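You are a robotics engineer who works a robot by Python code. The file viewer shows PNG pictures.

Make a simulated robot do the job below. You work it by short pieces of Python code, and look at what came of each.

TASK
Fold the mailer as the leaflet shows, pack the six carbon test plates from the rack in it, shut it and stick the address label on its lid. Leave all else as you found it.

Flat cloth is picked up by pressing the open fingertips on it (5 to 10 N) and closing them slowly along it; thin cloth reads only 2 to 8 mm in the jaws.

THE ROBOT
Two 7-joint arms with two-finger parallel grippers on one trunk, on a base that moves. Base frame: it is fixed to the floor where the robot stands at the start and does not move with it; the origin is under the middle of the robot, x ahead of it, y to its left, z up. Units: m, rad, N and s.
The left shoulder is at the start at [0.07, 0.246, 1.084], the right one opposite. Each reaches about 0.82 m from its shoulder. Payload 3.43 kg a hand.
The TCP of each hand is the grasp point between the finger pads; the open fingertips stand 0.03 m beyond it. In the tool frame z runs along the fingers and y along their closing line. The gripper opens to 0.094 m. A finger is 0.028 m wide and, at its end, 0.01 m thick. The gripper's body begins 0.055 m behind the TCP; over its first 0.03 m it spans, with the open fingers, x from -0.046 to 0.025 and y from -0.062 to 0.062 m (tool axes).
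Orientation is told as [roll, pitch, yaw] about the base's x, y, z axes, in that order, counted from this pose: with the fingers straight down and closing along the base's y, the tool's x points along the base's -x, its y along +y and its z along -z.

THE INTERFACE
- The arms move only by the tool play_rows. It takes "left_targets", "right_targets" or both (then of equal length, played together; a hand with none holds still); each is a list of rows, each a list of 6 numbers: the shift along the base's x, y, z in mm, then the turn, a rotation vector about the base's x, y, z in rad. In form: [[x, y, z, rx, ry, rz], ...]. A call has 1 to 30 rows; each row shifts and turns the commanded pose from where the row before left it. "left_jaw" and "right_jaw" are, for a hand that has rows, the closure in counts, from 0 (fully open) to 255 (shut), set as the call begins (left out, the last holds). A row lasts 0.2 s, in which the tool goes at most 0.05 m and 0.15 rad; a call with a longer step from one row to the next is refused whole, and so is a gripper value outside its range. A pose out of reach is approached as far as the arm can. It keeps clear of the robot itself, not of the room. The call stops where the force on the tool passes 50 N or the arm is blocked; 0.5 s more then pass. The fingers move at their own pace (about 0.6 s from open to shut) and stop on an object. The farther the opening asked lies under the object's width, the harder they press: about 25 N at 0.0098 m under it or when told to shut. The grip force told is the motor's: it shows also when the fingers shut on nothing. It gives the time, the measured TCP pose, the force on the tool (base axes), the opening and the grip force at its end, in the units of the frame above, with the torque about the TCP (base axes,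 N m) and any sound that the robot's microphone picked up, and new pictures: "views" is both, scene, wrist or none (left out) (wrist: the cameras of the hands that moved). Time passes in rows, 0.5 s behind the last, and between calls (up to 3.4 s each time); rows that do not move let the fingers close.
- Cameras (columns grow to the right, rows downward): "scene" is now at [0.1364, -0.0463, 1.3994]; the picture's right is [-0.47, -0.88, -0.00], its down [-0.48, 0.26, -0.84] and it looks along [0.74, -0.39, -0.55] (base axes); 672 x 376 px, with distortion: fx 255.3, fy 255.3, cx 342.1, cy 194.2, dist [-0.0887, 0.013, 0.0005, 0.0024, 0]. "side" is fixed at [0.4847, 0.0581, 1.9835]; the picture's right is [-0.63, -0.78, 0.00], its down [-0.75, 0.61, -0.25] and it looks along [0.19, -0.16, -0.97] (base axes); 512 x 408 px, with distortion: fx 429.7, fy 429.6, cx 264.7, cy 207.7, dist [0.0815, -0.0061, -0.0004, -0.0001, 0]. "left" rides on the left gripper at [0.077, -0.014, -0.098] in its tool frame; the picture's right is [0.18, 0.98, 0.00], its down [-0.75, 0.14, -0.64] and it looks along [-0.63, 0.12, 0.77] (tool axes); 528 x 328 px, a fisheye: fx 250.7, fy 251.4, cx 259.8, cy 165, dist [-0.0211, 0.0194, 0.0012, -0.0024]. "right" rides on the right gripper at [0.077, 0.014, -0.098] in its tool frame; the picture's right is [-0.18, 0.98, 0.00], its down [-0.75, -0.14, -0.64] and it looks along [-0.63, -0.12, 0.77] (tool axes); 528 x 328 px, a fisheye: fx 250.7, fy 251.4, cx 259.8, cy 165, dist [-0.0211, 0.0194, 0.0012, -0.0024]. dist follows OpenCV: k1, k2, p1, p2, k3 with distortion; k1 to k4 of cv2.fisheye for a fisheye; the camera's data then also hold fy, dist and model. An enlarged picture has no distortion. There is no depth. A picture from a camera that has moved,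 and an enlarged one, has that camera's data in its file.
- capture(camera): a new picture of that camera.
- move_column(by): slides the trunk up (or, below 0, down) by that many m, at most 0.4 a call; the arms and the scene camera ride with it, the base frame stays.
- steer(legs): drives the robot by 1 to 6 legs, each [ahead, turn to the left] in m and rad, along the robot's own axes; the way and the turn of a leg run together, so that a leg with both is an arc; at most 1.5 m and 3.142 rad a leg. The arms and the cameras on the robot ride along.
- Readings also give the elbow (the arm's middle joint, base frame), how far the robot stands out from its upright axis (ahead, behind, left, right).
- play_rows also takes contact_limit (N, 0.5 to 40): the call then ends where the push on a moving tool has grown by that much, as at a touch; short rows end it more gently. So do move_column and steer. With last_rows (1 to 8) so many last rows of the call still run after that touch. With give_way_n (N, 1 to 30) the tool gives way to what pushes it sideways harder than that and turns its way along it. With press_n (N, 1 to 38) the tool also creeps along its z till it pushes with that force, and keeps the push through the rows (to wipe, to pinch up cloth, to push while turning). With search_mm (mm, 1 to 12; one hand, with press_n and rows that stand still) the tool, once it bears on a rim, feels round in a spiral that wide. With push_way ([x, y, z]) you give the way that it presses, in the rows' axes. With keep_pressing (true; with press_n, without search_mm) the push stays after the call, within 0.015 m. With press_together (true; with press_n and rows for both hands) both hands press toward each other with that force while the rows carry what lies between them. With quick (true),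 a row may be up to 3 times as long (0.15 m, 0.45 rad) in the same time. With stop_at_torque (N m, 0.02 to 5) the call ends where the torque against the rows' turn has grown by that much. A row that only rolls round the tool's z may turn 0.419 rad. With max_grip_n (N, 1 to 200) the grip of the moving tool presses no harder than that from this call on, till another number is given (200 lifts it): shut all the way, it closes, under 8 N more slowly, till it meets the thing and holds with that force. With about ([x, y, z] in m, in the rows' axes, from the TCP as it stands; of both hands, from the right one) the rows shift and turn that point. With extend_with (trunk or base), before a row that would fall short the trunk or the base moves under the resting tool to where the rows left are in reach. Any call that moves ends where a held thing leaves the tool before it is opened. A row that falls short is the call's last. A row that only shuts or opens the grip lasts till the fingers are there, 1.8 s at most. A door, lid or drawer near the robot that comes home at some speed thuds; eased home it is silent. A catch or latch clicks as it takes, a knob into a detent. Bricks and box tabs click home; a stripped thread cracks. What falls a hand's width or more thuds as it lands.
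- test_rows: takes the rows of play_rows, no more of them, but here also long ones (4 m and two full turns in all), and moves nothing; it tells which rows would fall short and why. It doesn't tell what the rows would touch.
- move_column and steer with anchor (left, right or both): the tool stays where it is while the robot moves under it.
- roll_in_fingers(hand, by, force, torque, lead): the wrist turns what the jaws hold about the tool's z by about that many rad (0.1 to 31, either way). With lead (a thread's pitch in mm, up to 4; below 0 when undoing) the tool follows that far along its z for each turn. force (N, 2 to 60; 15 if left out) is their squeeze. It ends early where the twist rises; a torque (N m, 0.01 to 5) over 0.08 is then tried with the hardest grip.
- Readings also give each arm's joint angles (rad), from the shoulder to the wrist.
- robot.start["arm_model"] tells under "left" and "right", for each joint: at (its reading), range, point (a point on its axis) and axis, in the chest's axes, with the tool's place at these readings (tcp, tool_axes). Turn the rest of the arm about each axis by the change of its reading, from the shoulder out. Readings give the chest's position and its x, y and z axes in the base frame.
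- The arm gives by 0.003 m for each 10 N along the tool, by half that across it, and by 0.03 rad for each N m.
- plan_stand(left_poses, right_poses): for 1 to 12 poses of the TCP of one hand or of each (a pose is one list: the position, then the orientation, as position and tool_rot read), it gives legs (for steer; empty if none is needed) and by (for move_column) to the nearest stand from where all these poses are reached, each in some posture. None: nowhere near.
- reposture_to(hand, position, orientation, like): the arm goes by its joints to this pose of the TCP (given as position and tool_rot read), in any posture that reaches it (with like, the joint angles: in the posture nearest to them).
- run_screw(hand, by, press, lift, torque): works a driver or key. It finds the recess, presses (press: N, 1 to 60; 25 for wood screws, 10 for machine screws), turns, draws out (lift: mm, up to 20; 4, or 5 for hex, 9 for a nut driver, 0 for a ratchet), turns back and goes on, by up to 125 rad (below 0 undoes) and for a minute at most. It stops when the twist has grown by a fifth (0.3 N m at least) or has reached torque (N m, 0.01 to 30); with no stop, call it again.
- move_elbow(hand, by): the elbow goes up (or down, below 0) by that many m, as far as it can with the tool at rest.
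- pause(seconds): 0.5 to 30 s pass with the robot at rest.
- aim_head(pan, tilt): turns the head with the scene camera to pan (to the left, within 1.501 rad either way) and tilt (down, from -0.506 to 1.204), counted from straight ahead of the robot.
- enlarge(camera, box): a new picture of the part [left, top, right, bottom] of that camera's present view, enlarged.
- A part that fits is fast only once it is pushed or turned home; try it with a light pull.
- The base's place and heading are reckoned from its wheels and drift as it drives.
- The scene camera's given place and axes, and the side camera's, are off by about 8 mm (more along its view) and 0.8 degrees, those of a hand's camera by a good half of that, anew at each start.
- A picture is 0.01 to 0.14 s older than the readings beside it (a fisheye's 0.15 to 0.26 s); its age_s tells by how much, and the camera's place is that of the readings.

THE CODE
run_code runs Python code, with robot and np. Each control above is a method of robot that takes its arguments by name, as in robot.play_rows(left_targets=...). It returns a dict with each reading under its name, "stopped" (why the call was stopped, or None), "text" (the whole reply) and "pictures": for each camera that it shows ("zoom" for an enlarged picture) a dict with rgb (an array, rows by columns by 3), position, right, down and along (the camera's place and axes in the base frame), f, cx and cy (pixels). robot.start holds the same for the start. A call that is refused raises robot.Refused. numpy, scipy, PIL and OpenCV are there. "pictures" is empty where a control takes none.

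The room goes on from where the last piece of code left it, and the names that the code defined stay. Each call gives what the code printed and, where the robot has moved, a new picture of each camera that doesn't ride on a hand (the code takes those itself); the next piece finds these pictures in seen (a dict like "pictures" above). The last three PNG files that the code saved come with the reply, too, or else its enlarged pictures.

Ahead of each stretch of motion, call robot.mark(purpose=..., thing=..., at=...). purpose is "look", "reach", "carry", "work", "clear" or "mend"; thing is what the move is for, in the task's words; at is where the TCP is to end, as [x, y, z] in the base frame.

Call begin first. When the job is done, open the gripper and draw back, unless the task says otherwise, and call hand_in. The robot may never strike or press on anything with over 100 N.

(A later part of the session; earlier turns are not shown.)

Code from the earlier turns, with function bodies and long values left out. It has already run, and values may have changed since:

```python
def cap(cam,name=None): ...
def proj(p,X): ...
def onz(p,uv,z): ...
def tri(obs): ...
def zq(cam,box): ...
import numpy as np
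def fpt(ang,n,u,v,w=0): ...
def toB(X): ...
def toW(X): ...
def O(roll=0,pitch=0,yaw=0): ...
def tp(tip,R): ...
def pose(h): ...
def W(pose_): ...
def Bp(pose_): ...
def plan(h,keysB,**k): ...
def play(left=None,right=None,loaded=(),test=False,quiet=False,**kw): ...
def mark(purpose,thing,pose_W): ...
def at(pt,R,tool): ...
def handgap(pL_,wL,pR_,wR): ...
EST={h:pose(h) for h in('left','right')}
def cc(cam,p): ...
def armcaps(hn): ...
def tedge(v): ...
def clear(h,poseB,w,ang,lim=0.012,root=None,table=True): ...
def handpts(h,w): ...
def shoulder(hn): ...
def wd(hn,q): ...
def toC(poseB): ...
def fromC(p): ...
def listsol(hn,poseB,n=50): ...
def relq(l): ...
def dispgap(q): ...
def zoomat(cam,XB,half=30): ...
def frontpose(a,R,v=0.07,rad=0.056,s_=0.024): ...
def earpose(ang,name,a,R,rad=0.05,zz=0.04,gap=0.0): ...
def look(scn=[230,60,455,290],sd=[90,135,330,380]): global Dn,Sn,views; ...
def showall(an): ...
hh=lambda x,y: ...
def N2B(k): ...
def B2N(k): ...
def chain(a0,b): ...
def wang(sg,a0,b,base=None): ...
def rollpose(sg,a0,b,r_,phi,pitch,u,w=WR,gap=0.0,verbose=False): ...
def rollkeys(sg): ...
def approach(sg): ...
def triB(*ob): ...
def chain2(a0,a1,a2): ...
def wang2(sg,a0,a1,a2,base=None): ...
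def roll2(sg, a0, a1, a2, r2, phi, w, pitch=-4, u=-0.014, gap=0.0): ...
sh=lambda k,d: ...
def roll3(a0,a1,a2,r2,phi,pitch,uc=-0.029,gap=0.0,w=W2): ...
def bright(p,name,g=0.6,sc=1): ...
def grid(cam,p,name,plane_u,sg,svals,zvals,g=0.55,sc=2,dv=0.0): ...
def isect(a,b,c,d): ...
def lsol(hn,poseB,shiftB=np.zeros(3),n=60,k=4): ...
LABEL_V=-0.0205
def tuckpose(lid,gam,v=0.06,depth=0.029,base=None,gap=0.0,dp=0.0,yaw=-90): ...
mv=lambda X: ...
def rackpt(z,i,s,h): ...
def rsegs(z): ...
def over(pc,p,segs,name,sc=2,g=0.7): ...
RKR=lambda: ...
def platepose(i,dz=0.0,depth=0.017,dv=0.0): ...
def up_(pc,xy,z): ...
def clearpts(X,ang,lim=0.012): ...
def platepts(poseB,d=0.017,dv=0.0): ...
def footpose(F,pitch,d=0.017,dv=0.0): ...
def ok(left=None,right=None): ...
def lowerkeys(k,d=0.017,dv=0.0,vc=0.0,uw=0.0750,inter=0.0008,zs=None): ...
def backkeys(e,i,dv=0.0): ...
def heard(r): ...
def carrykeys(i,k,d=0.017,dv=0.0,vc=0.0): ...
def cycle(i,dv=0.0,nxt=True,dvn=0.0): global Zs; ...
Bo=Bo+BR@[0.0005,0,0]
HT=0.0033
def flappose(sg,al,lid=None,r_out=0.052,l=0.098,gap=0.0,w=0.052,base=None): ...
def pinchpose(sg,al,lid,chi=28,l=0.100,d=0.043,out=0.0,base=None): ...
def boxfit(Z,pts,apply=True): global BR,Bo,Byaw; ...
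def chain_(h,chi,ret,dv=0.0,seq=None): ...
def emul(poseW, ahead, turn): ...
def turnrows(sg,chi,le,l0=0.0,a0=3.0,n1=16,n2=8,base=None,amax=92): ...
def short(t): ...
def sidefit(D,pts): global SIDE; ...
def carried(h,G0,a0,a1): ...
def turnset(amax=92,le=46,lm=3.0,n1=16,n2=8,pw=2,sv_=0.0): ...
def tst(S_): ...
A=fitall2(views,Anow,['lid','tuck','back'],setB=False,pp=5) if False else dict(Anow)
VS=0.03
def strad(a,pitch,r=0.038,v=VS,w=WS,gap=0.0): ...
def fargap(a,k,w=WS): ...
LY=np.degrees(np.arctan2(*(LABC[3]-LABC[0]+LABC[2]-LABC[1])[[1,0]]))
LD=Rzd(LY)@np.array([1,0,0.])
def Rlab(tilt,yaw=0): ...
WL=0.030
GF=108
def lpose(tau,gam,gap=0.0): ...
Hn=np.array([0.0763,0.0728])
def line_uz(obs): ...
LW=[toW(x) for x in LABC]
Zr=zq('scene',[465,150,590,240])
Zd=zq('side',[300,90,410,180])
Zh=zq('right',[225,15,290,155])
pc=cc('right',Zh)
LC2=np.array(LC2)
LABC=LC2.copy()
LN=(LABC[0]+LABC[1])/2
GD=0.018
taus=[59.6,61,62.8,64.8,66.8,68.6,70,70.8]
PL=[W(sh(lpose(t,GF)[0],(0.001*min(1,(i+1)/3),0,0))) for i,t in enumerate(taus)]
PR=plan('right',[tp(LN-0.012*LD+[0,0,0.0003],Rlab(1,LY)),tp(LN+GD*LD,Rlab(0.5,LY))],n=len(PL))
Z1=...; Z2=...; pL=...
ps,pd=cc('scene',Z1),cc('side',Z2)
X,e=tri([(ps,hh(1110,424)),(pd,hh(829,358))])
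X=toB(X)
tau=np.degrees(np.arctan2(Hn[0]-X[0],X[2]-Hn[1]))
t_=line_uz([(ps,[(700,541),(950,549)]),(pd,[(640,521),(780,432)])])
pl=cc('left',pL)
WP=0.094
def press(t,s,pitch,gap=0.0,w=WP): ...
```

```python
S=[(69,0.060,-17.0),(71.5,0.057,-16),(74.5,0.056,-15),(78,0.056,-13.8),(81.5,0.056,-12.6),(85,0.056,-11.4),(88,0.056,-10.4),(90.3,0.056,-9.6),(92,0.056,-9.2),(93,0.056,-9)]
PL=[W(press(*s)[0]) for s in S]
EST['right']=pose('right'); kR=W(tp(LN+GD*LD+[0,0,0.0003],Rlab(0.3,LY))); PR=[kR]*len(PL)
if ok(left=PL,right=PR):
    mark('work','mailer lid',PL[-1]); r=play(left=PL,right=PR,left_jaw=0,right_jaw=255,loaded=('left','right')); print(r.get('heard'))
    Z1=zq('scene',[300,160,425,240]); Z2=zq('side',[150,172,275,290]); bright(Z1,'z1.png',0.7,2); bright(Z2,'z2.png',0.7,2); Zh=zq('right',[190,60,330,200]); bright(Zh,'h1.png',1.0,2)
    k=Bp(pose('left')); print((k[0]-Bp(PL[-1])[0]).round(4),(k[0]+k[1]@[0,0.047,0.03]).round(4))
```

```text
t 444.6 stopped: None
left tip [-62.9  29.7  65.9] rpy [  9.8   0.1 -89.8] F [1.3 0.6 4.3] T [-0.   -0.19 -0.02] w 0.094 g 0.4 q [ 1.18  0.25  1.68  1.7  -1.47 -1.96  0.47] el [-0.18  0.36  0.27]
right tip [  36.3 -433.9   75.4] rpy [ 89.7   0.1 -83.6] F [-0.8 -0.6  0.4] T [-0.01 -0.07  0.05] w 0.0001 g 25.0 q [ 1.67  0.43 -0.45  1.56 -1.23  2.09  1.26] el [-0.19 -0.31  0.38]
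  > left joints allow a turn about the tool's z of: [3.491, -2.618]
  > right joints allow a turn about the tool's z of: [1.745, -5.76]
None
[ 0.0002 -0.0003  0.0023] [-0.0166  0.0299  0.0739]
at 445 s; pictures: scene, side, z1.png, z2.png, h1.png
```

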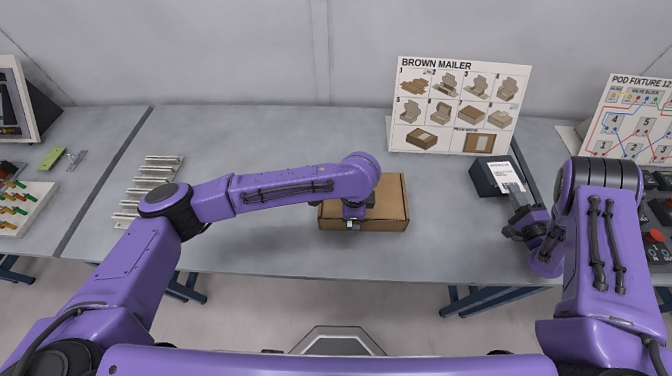

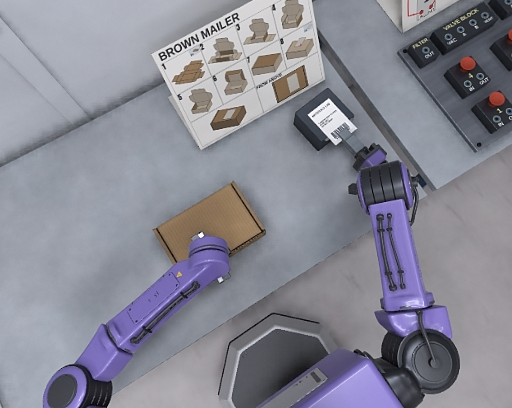

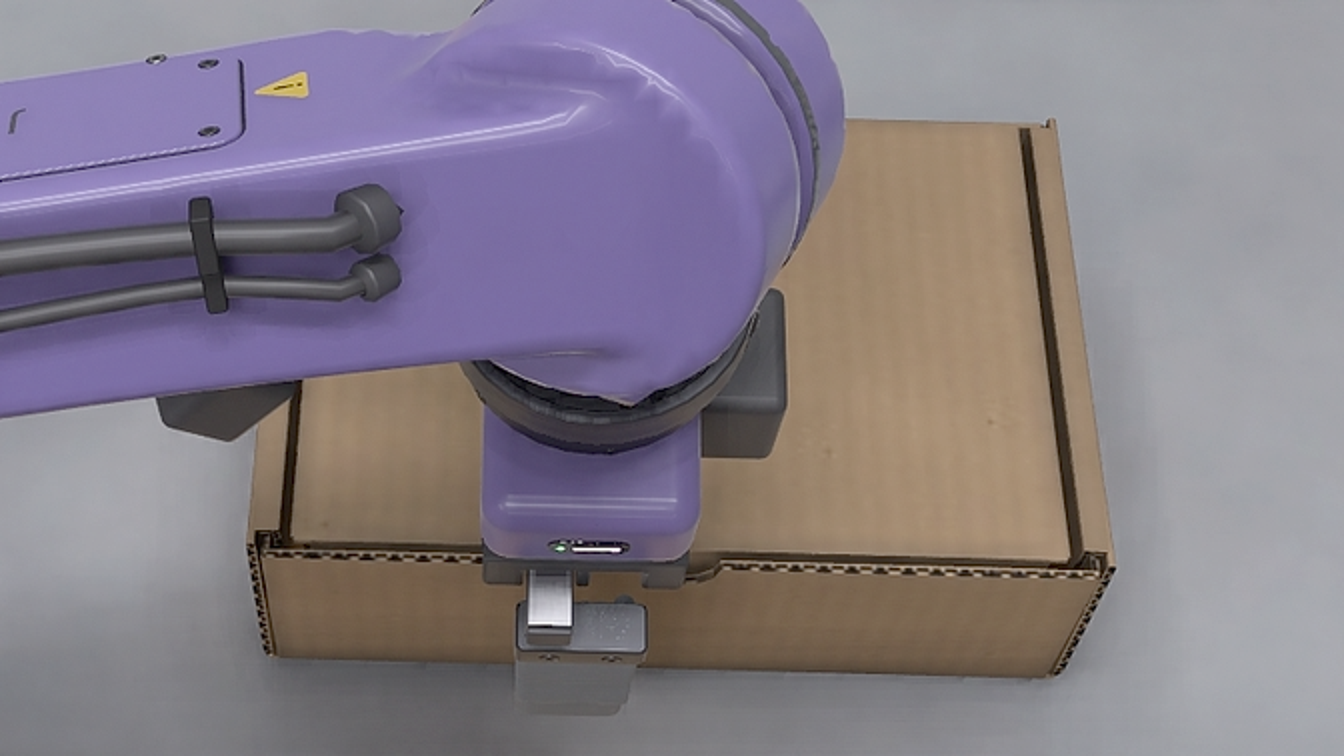

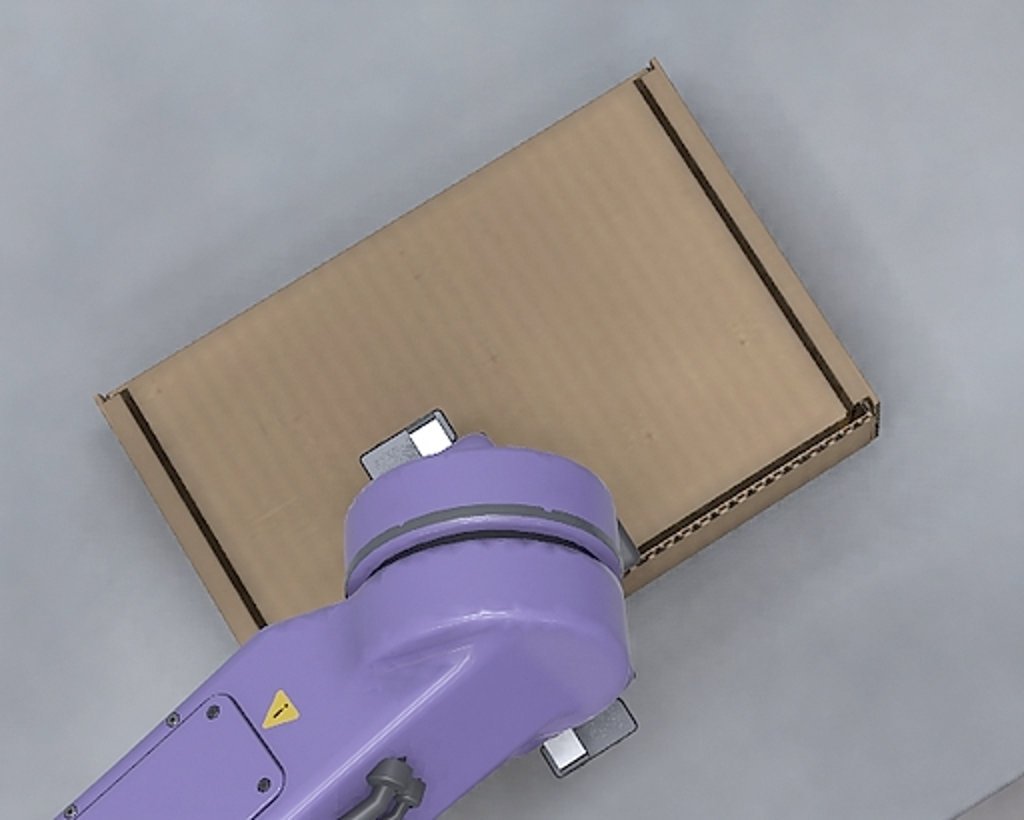

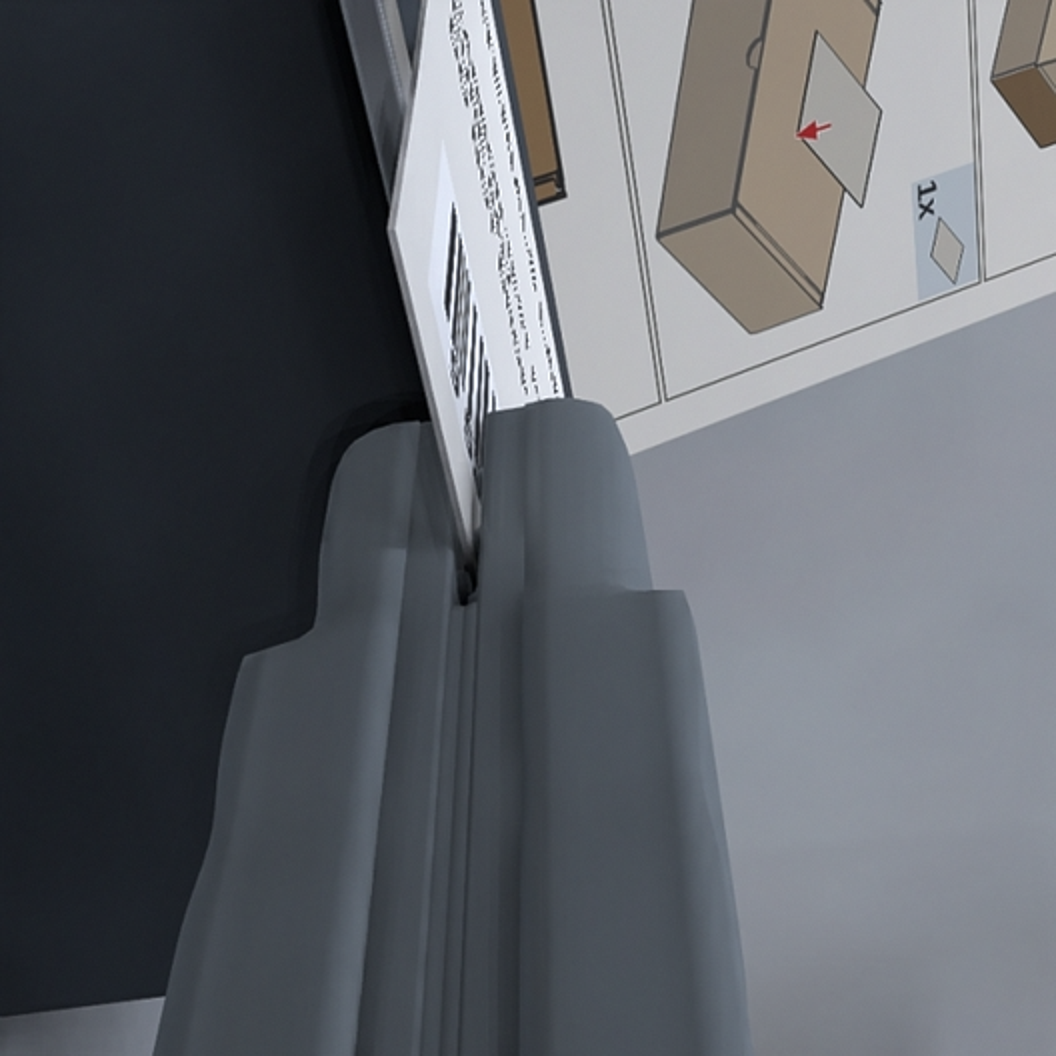

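```python
EST['right']=pose('right'); R0=Bp(pose('right'))
PR=[W(sh(R0,-LD*a+np.array([0,0,b]))) for a,b in [(0.001,0.002),(0.004,0.006),(0.009,0.012),(0.015,0.020),(0.020,0.028)]]
if ok(right=PR):
    mark('carry','address label',PR[-1]); r=play(right=PR,contact_limit=12); print(r.get('heard'))
    Zr=zq('scene',[455,140,580,230]); Zd=zq('side',[300,90,410,180]); bright(Zr,'z1.png',0.9,2); bright(Zd,'z2.png',0.9,2); Zh=zq('right',[190,20,350,180]); bright(Zh,'h1.png',1.0,2)
```

```text
right err mm [ 0.9  0.7 -1.7] [0.1  0.13 0.  ]
t 446.4 stopped: None
left tip [-63.4  29.6  65.8] rpy [  9.1   0.1 -89.9] F [-0.   0.3  2.6] T [ 0.01 -0.18  0.03] w 0.0938 g 0.2 q [ 1.18  0.25  1.69  1.69 -1.46 -1.96  0.46] el [-0.18  0.35  0.27]
right tip [  17.3 -435.6  101.6] rpy [ 89.6   0.2 -83.6] F [ 0.6  0.6 -0.3] T [ 0.02 -0.01  0.03] w 0.0001 g 24.8 q [ 1.76  0.42 -0.52  1.69 -1.31  2.17  1.22] el [-0.18 -0.31  0.4 ]
  > right joints allow a turn about the tool's z of: [1.745, -5.934]
None
at 446 s; pictures: scene, side, z1.png, z2.png, h1.png
```

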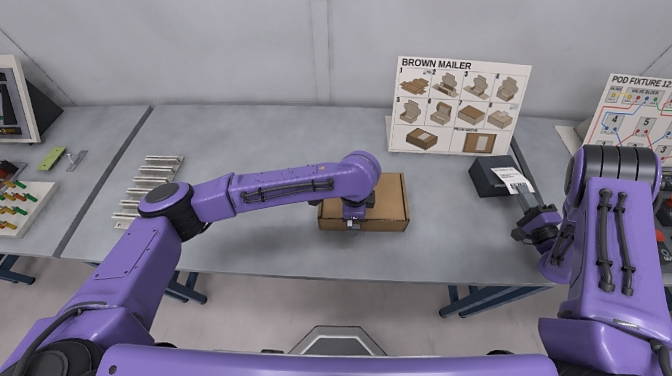

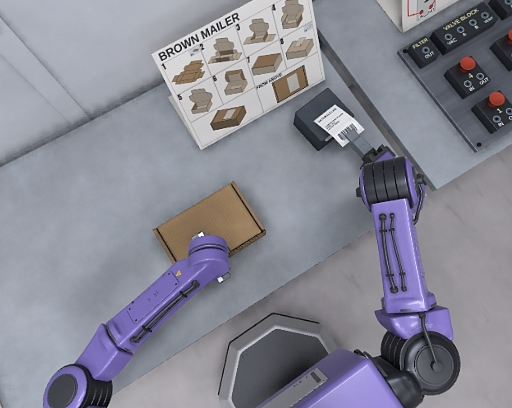

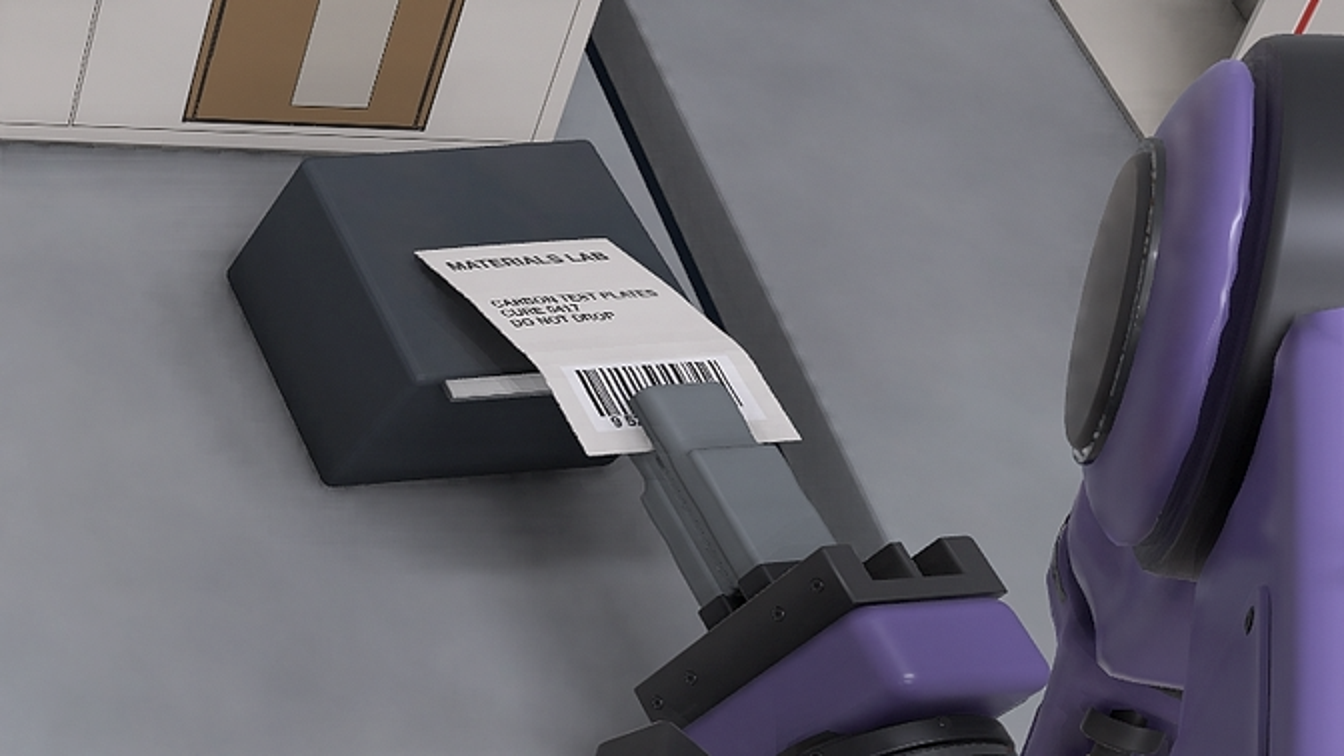

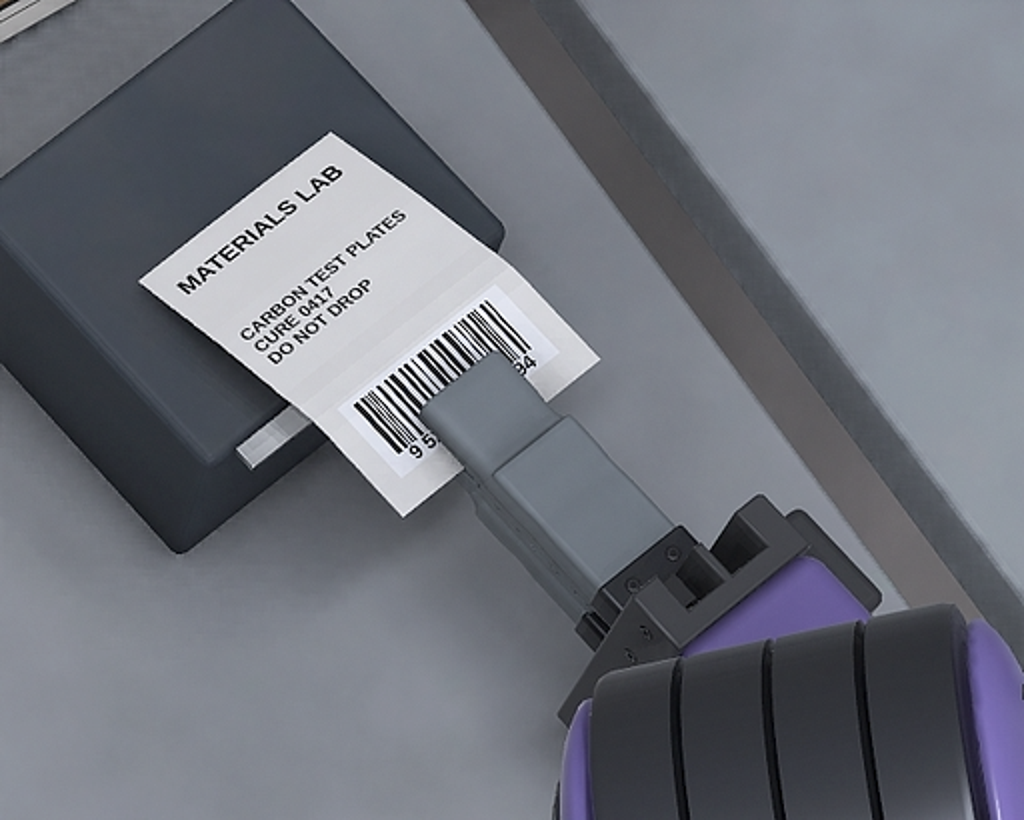

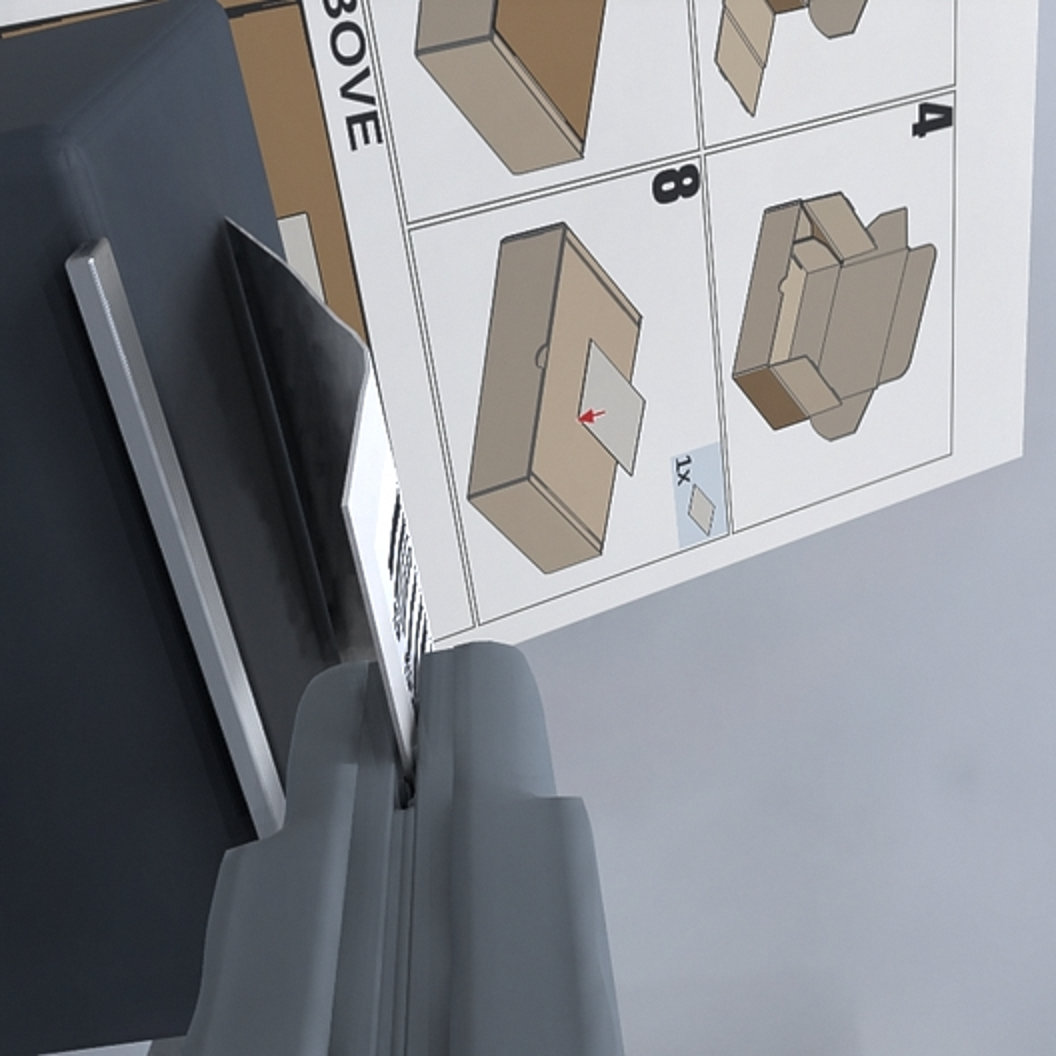

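```python
ps,pd=cc('scene',Zr),cc('side',Zd); kR=Bp(pose('right')); tipR=kR[0]+0.03*kR[1][:,2]
for n,a,b in [('NL',(587,456),(404,517)),('NR',(802,440),(600,359)),('h1L',(527,355),(314,420)),('h1R',(741,345),(514,266)),('h2L',(467,297),(222,348)),('FL',(415,252),(139,280)),('FR',(606,238),(331,132))]:
    X,e=tri([(ps,hh(*a)),(pd,hh(*b))]); X=toB(X); print(n,X.round(4),((X-tipR)@kR[1]).round(4),e)
Zl=zq('scene',[440,105,530,160]); bright(Zl,'z1.png',0.9,2); Zl2=zq('side',[260,65,330,120]); bright(Zl2,'z2.png',0.9,2); print(LABEL_V)
```

```text
NL [-0.0076 -0.3994  0.1037] [ 0.0388  0.0018 -0.0208] [0.0001, 0.0001]
NR [ 0.0008 -0.4736  0.1049] [-0.0359  0.0033 -0.0206] [0.0005, 0.0005]
h1L [ 0.0304 -0.392   0.107 ] [0.0419 0.0054 0.0178] [0.0021, 0.0021]
h1R [ 0.0377 -0.4676  0.1072] [-0.034   0.0058  0.0167] [0.0011, 0.0011]
h2L [ 0.0654 -0.3877  0.095 ] [ 0.0422 -0.0064  0.0532] [0.0011, 0.0011]
FL [ 0.1004 -0.3867  0.0784] [ 0.0393 -0.0227  0.0881] [0.0002, 0.0002]
FR [ 0.1084 -0.4603  0.0801] [-0.0348 -0.0207  0.0879] [0.0003, 0.0003]
-0.0205
at 446 s; pictures: z1.png, z2.png
```

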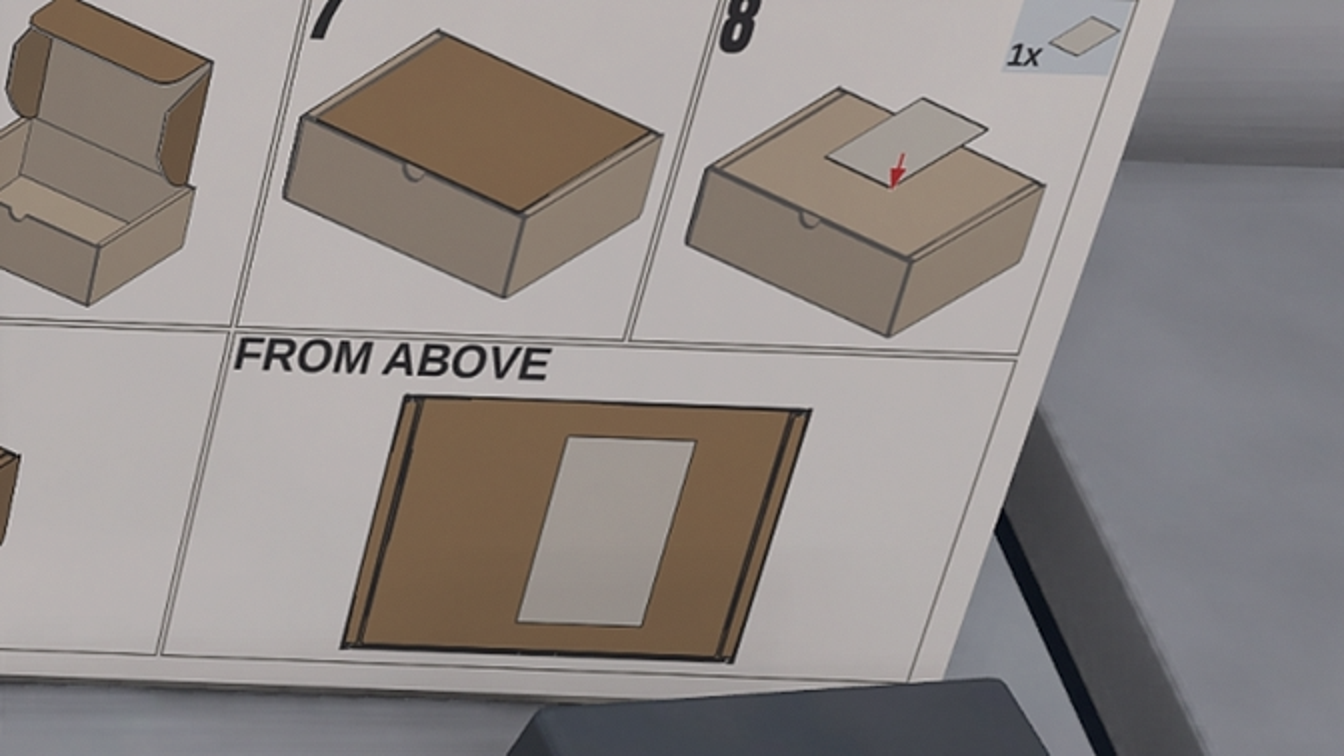

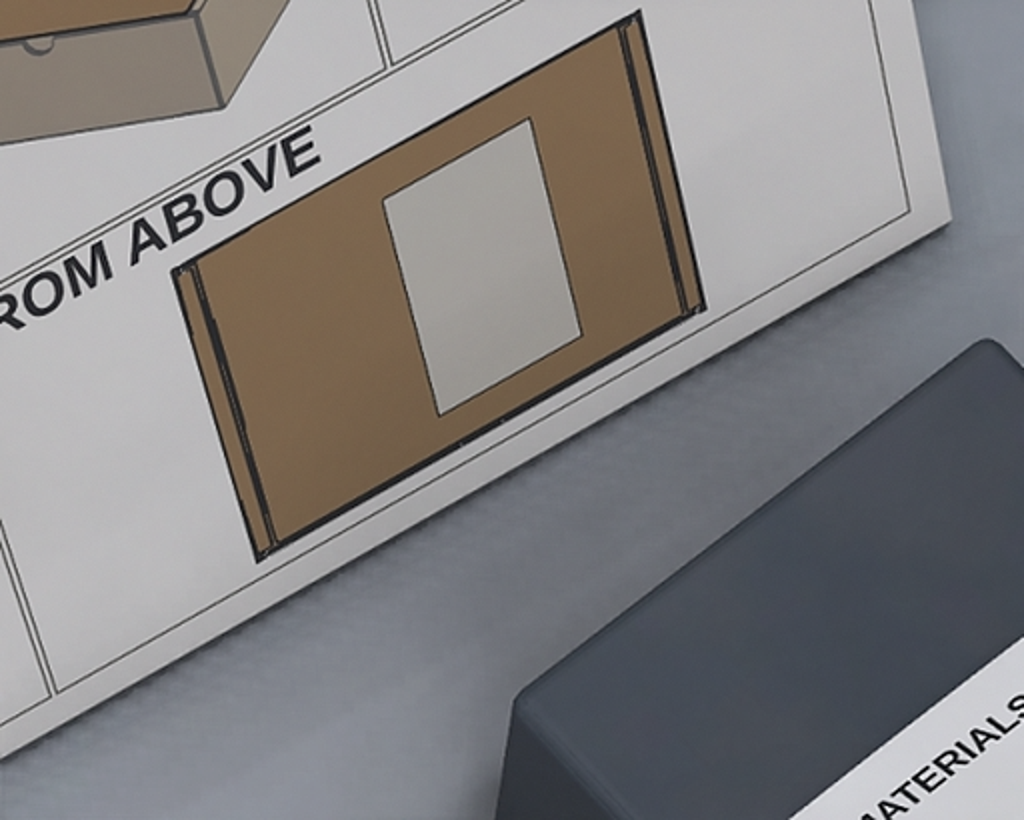

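```python
import cv2
for bx,lb in [([(343,648),(733,662),(811,409),(405,395)],[(516,622),(642,627),(697,440),(568,435)]),([(258,562),(706,309),(640,10),(172,271)],[(439,416),(582,335),(530,118),(383,200)])]:
    Hm=cv2.getPerspectiveTransform(np.float32(bx),np.float32([(-0.0790,0.1205),(-0.0790,-0.1205),(0.0785,-0.1205),(0.0785,0.1205)]))
    q=cv2.perspectiveTransform(np.float32(lb)[None],Hm)[0]; print(q.round(4).tolist(),q.mean(0).round(4))
R0=Bp(pose('right')); L0=Bp(pose('left'))
keysR=[tp((0.008,-0.425,0.128),Rlab(1,6)),tp((-0.012,-0.33,0.148),Rlab(4,4.5)),tp((-0.026,-0.14,0.148),Rlab(8,1)),tp((-0.029,-0.0225,0.132),Rlab(9,0))]
PR=plan('right',keysR,v=0.62); n=len(PR)
PLk=plan('left',[sh(L0,(0.0,0,0.03)),tp((-0.03,0.045,0.135),O(0,-9,-90)),tp((0.03,0.06,0.155),O(0,-8,-90))],n=9)
PL=[EST['left']]*2+PLk; PL+= [PL[-1]]*(n-len(PL))
Ac=dict(A,lid=90,tuck=90,dustL=88,dustR=88)
print(n,min(handgap(Bp(a),0.094,Bp(b),0.001) for a,b in zip(PL,PR)),[wd('right',Bp(b)) for b in PR],clear('right',Bp(PR[-1]),0.001,Ac,lim=0.04))
if ok(left=PL,right=PR):
    mark('carry','address label',PR[-1]); r=play(left=PL,right=PR); print(r.get('heard'))
    Z1=zq('scene',[300,160,425,240]); Z2=zq('side',[150,172,275,290]); bright(Z1,'z1.png',0.8,2); bright(Z2,'z2.png',0.8,2); pL=cap('left'); bright(pL,'h1.png',0.8,2)
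```

```text
[[-0.058400001376867294, 0.018799999728798866], [-0.058800000697374344, -0.05869999900460243], [0.05770000070333481, -0.05889999866485596], [0.057999998331069946, 0.01810000091791153]] [-0.0004 -0.0202]
[[-0.05779999867081642, 0.018300000578165054], [-0.05770000070333481, -0.058400001376867294], [0.05739999935030937, -0.05829999968409538], [0.057500001043081284, 0.017899999395012856]] [-0.0001 -0.0201]
16 55 [0.446, 0.421, 0.392, 0.367, 0.345, 0.327, 0.312, 0.3, 0.291, 0.286, 0.285, 0.289, 0.298, 0.311, 0.324, 0.332] {}
left err mm [-0.   0.9 -0. ] [ 0.   -0.14  0.03]
right err mm [-3.1 -1.2 -1.1] [-0.11 -0.07  0.31]
t 450.2 stopped: None
left tip [ 30.1  60.9 155. ] rpy [  8.1   0.  -90. ] F [-0.4 -0.9  0.8] T [-0.01 -0.    0.01] w 0.0937 g 0.0 q [ 1.35  0.22  1.83  1.42 -1.25 -2.08  0.25] el [-0.17  0.35  0.32]
right tip [-32.1 -23.5 130.9] rpy [ 81.1  -0.1 -89.7] F [-0.7  0.3 -0.4] T [ 0.   -0.01  0.02] w 0.0001 g 24.3 q [ 1.99 -0.1   0.49  2.23 -0.4   2.15  0.5 ] el [-0.17 -0.14  0.47]
  > left joints allow a turn about the tool's z of: [3.316, -3.665]
  > right joints allow a turn about the tool's z of: [3.491, -0.873]
None
at 450 s; pictures: scene, side, z1.png, z2.png, h1.png
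```

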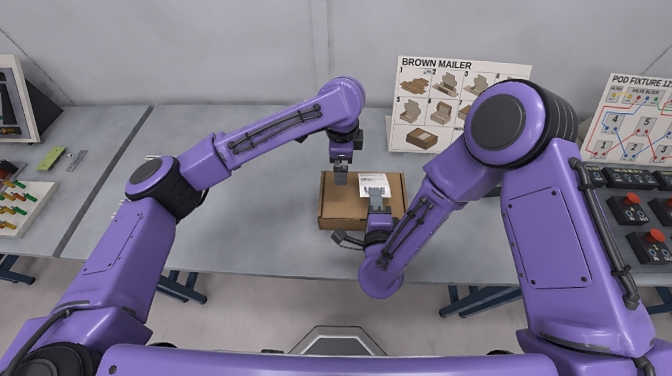

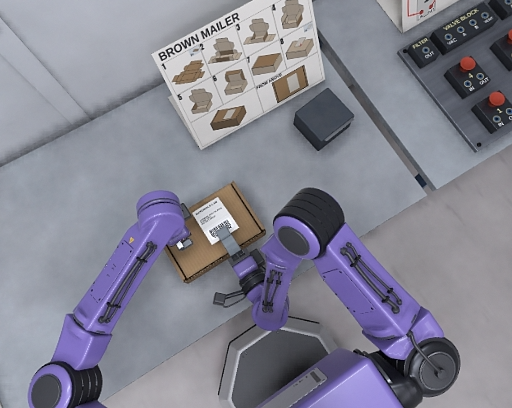

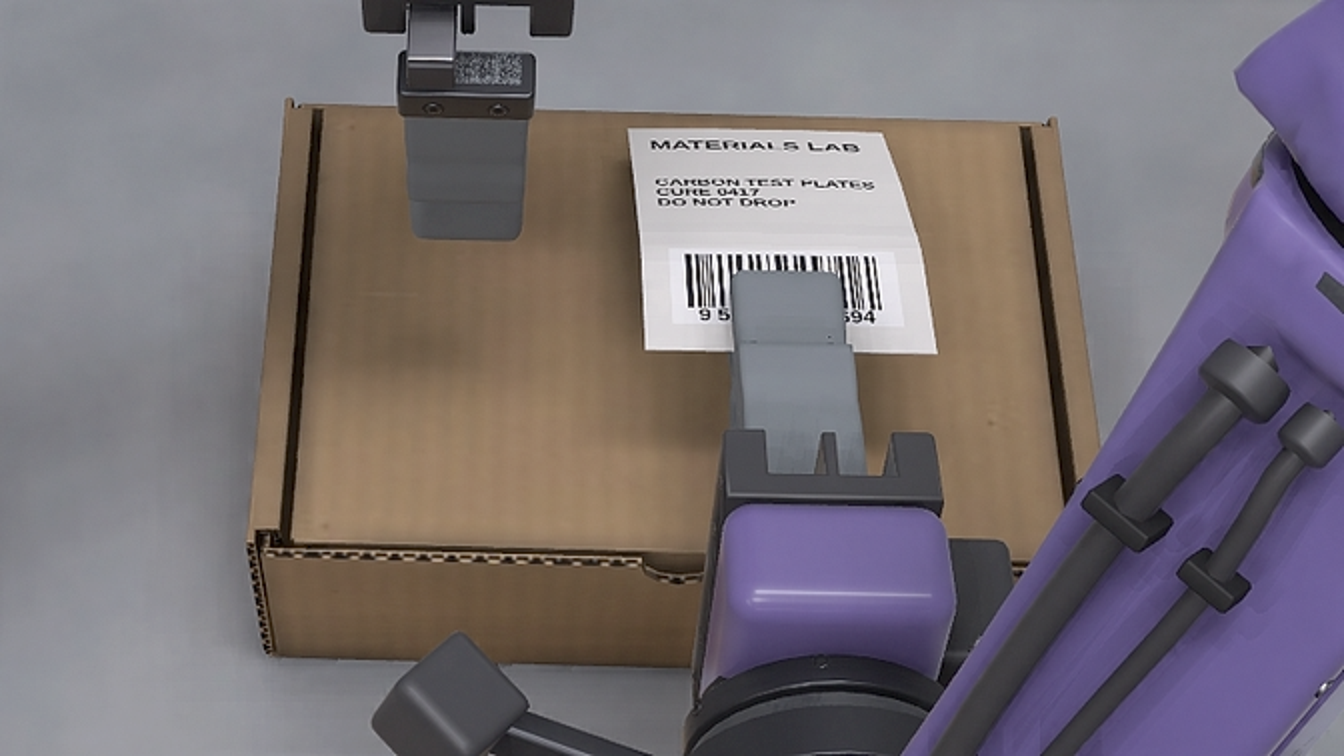

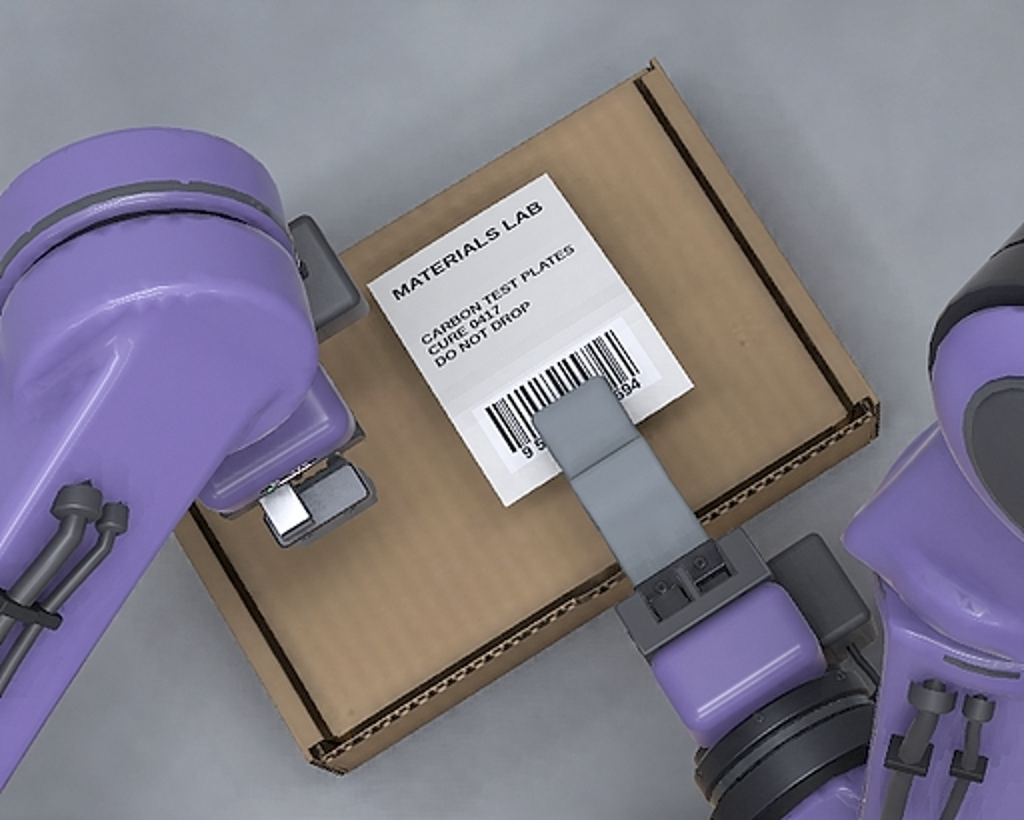

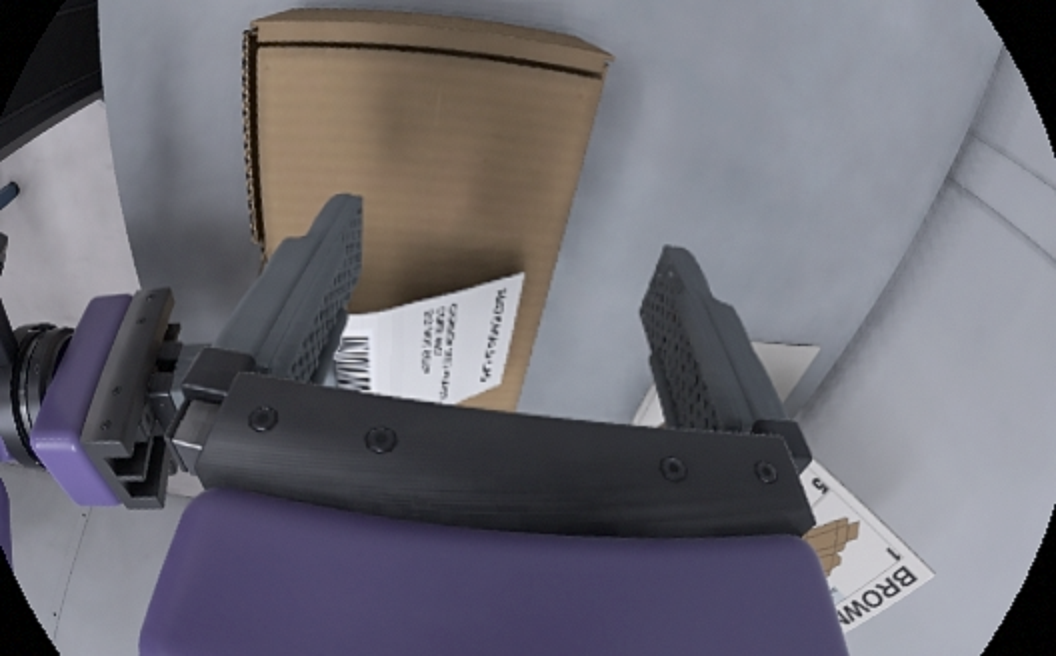

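```python
ps,pd=cc('scene',Z1),cc('side',Z2); kR=Bp(pose('right')); tipR=kR[0]+0.03*kR[1][:,2]; Q={}
for n,a,b in [('NL',(645,350),(505,506)),('NR',(938,353),(694,387)),('FL',(628,128),(368,285)),('FR',(881,133),(546,173)),('lidFL',(292,543),(336,739)),('lidBR',(1020,128),(634,82)),('wallBR',(1054,119),(655,58)),('frontL',(265,551),(319,756))]:
    X,e=tri([(ps,hh(*a)),(pd,hh(*b))]); X=toB(X); Q[n]=X; print(n,X.round(4),((X-tipR)@kR[1]).round(4),e)
X,e=tri([(ps,hh(628,128)),(pd,hh(368,285)),(cc('left',pL),hh(525,272))]); print('FL 3 views',toB(X).round(4),e)
for n,b in [('lidFL',(336,739)),('lidFR',(846,414)),('lidBR',(634,82)),('outFL',(308,762)),('outFR',(880,403)),('outBR',(655,58))]: print(n,toB(onz(pd,hh(*b),Bo[2]+0.0745)[0]).round(4))
print('yaw near/far/left/right',[np.degrees(np.arctan2(*(v)[:2])).round(2) for v in (Q['NL']-Q['NR'],Q['FL']-Q['FR'])],[np.degrees(np.arctan2(*(v)[[1,0]])).round(2) for v in (Q['FL']-Q['NL'],Q['FR']-Q['NR'])])
```

```text
NL [-0.049   0.013   0.1324] [ 0.0366 -0.0011 -0.0167] [0.0006, 0.0006]
NR [-0.0492 -0.0626  0.1351] [-0.039   0.0013 -0.0176] [0.0004, 0.0004]
FL [0.0539 0.0139 0.0936] [ 0.0371 -0.0235  0.091 ] [0.0006, 0.0006]
FR [ 0.0555 -0.0616  0.0924] [-0.0384 -0.0246  0.0924] [0.0005, 0.0005]
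lidFL [-0.0756  0.1068  0.0701] [ 0.1307 -0.0664 -0.0328] [0.0003, 0.0003]
lidBR [ 0.0732 -0.1084  0.074 ] [-0.0853 -0.0401  0.1125] [0.0003, 0.0003]
wallBR [ 0.0771 -0.1196  0.0739] [-0.0965 -0.0397  0.1163] [0.0006, 0.0006]
frontL [-0.0772  0.1147  0.0681] [ 0.1386 -0.0687 -0.034 ] [0.0001, 0.0001]
FL 3 views [0.0537 0.0139 0.0937] [0.0006, 0.0006, 0.0002]
lidFL [-0.0763  0.1061  0.0745]
lidFR [-0.0752 -0.1075  0.0745]
lidBR [ 0.073  -0.1086  0.0745]
outFL [-0.078   0.1184  0.0745]
outFR [-0.0784 -0.12    0.0745]
outBR [ 0.0767 -0.1201  0.0745]
yaw near/far/left/right [np.float64(0.14), np.float64(-1.2)] [np.float64(0.5), np.float64(0.6)]
at 450 s; pictures: none, as the robot has not moved
```

```python
EST['right']=pose('right'); EST['left']=pose('left'); VL=-0.0201
keysR=[tp((-0.0312,VL,0.118),Rlab(9.5,-0.3)),tp((-0.0325,VL,0.109),Rlab(10.5,-0.3)),tp((-0.0368,VL,0.098),Rlab(13,-0.3)),tp((-0.0390,VL,0.0890),Rlab(15,-0.3))]
PR=plan('right',keysR,n=9)
RP=O(0,-5,-90)
PL=plan('left',[tp((0.038,0.03,0.145),O(0,-7,-90)),tp((0.044,-0.012,0.120),O(0,-5.5,-90)),tp((0.045,-0.021,0.097),RP)],n=9)
print(min(handgap(Bp(a),0.094 if i<2 else 0.03,Bp(b),0.001) for i,(a,b) in enumerate(zip(PL,PR))),clear('right',Bp(PR[-1]),0.001,Ac,lim=0.02),wd('left',tp((0.045,-0.021,0.07),RP)))
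if ok(left=PL+[W(tp((0.045,-0.021,0.07),RP))],right=PR):
    mark('carry','address label',PR[-1]); r=play(left=PL,right=PR,left_jaw=250); print(r.get('heard'))
    Z1=zq('scene',[300,160,425,240]); Z2=zq('side',[150,172,275,290]); bright(Z1,'z1.png',0.8,2); bright(Z2,'z2.png',0.8,2); pL=cap('left')
    TG=[toW((u-0.0008,-0.0209+v,0.0745)) for u,v in [(-0.0568,0.0376),(-0.0568,-0.0376),(0.0568,-0.0376),(0.0568,0.0376)]]; TS=[(TG[i],TG[(i+1)%4]) for i in range(4)]
    over(cc('scene',Z1),Z1,TS,'z1.png'); over(cc('side',Z2),Z2,TS,'z2.png'); over(cc('left',pL),pL,TS,'h1.png')
```

```text
39 {'f+:lid': 15.6, 'f-:front': 8.5, 'f-:lid': 4.9, 'f-:tuck': 7.5} 0.585
left err mm [ 0.6 -0.2  0.1] [-0.06  0.24  0.14]
right err mm [ 1.6 -0.4 -0.4] [ 0.11 -0.06 -0.02]
t 452.6 stopped: None
left tip [ 45.5 -21.3  97.1] rpy [  4.8  -0.1 -89.9] F [-0.6  0.3  0.6] T [ 0.01 -0.01  0.01] w 0.0013 g 0.0 q [ 1.3  -0.12  1.8   0.94 -1.39 -1.91  0.06] el [-0.17  0.25  0.31]
right tip [-37.4 -20.5  88.7] rpy [ 75.1   0.1 -90.3] F [ 0.1  0.  -0.3] T [-0.    0.01  0.01] w 0.0001 g 24.9 q [ 1.88 -0.06  0.5   2.17 -0.37  2.06  0.51] el [-0.16 -0.15  0.44]
  > left joints allow a turn about the tool's z of: [2.967, -2.967]
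  > right joints allow a turn about the tool's z of: [3.316, -1.047]
None
at 453 s; pictures: scene, side, z1.png, z2.png, h1.png
```

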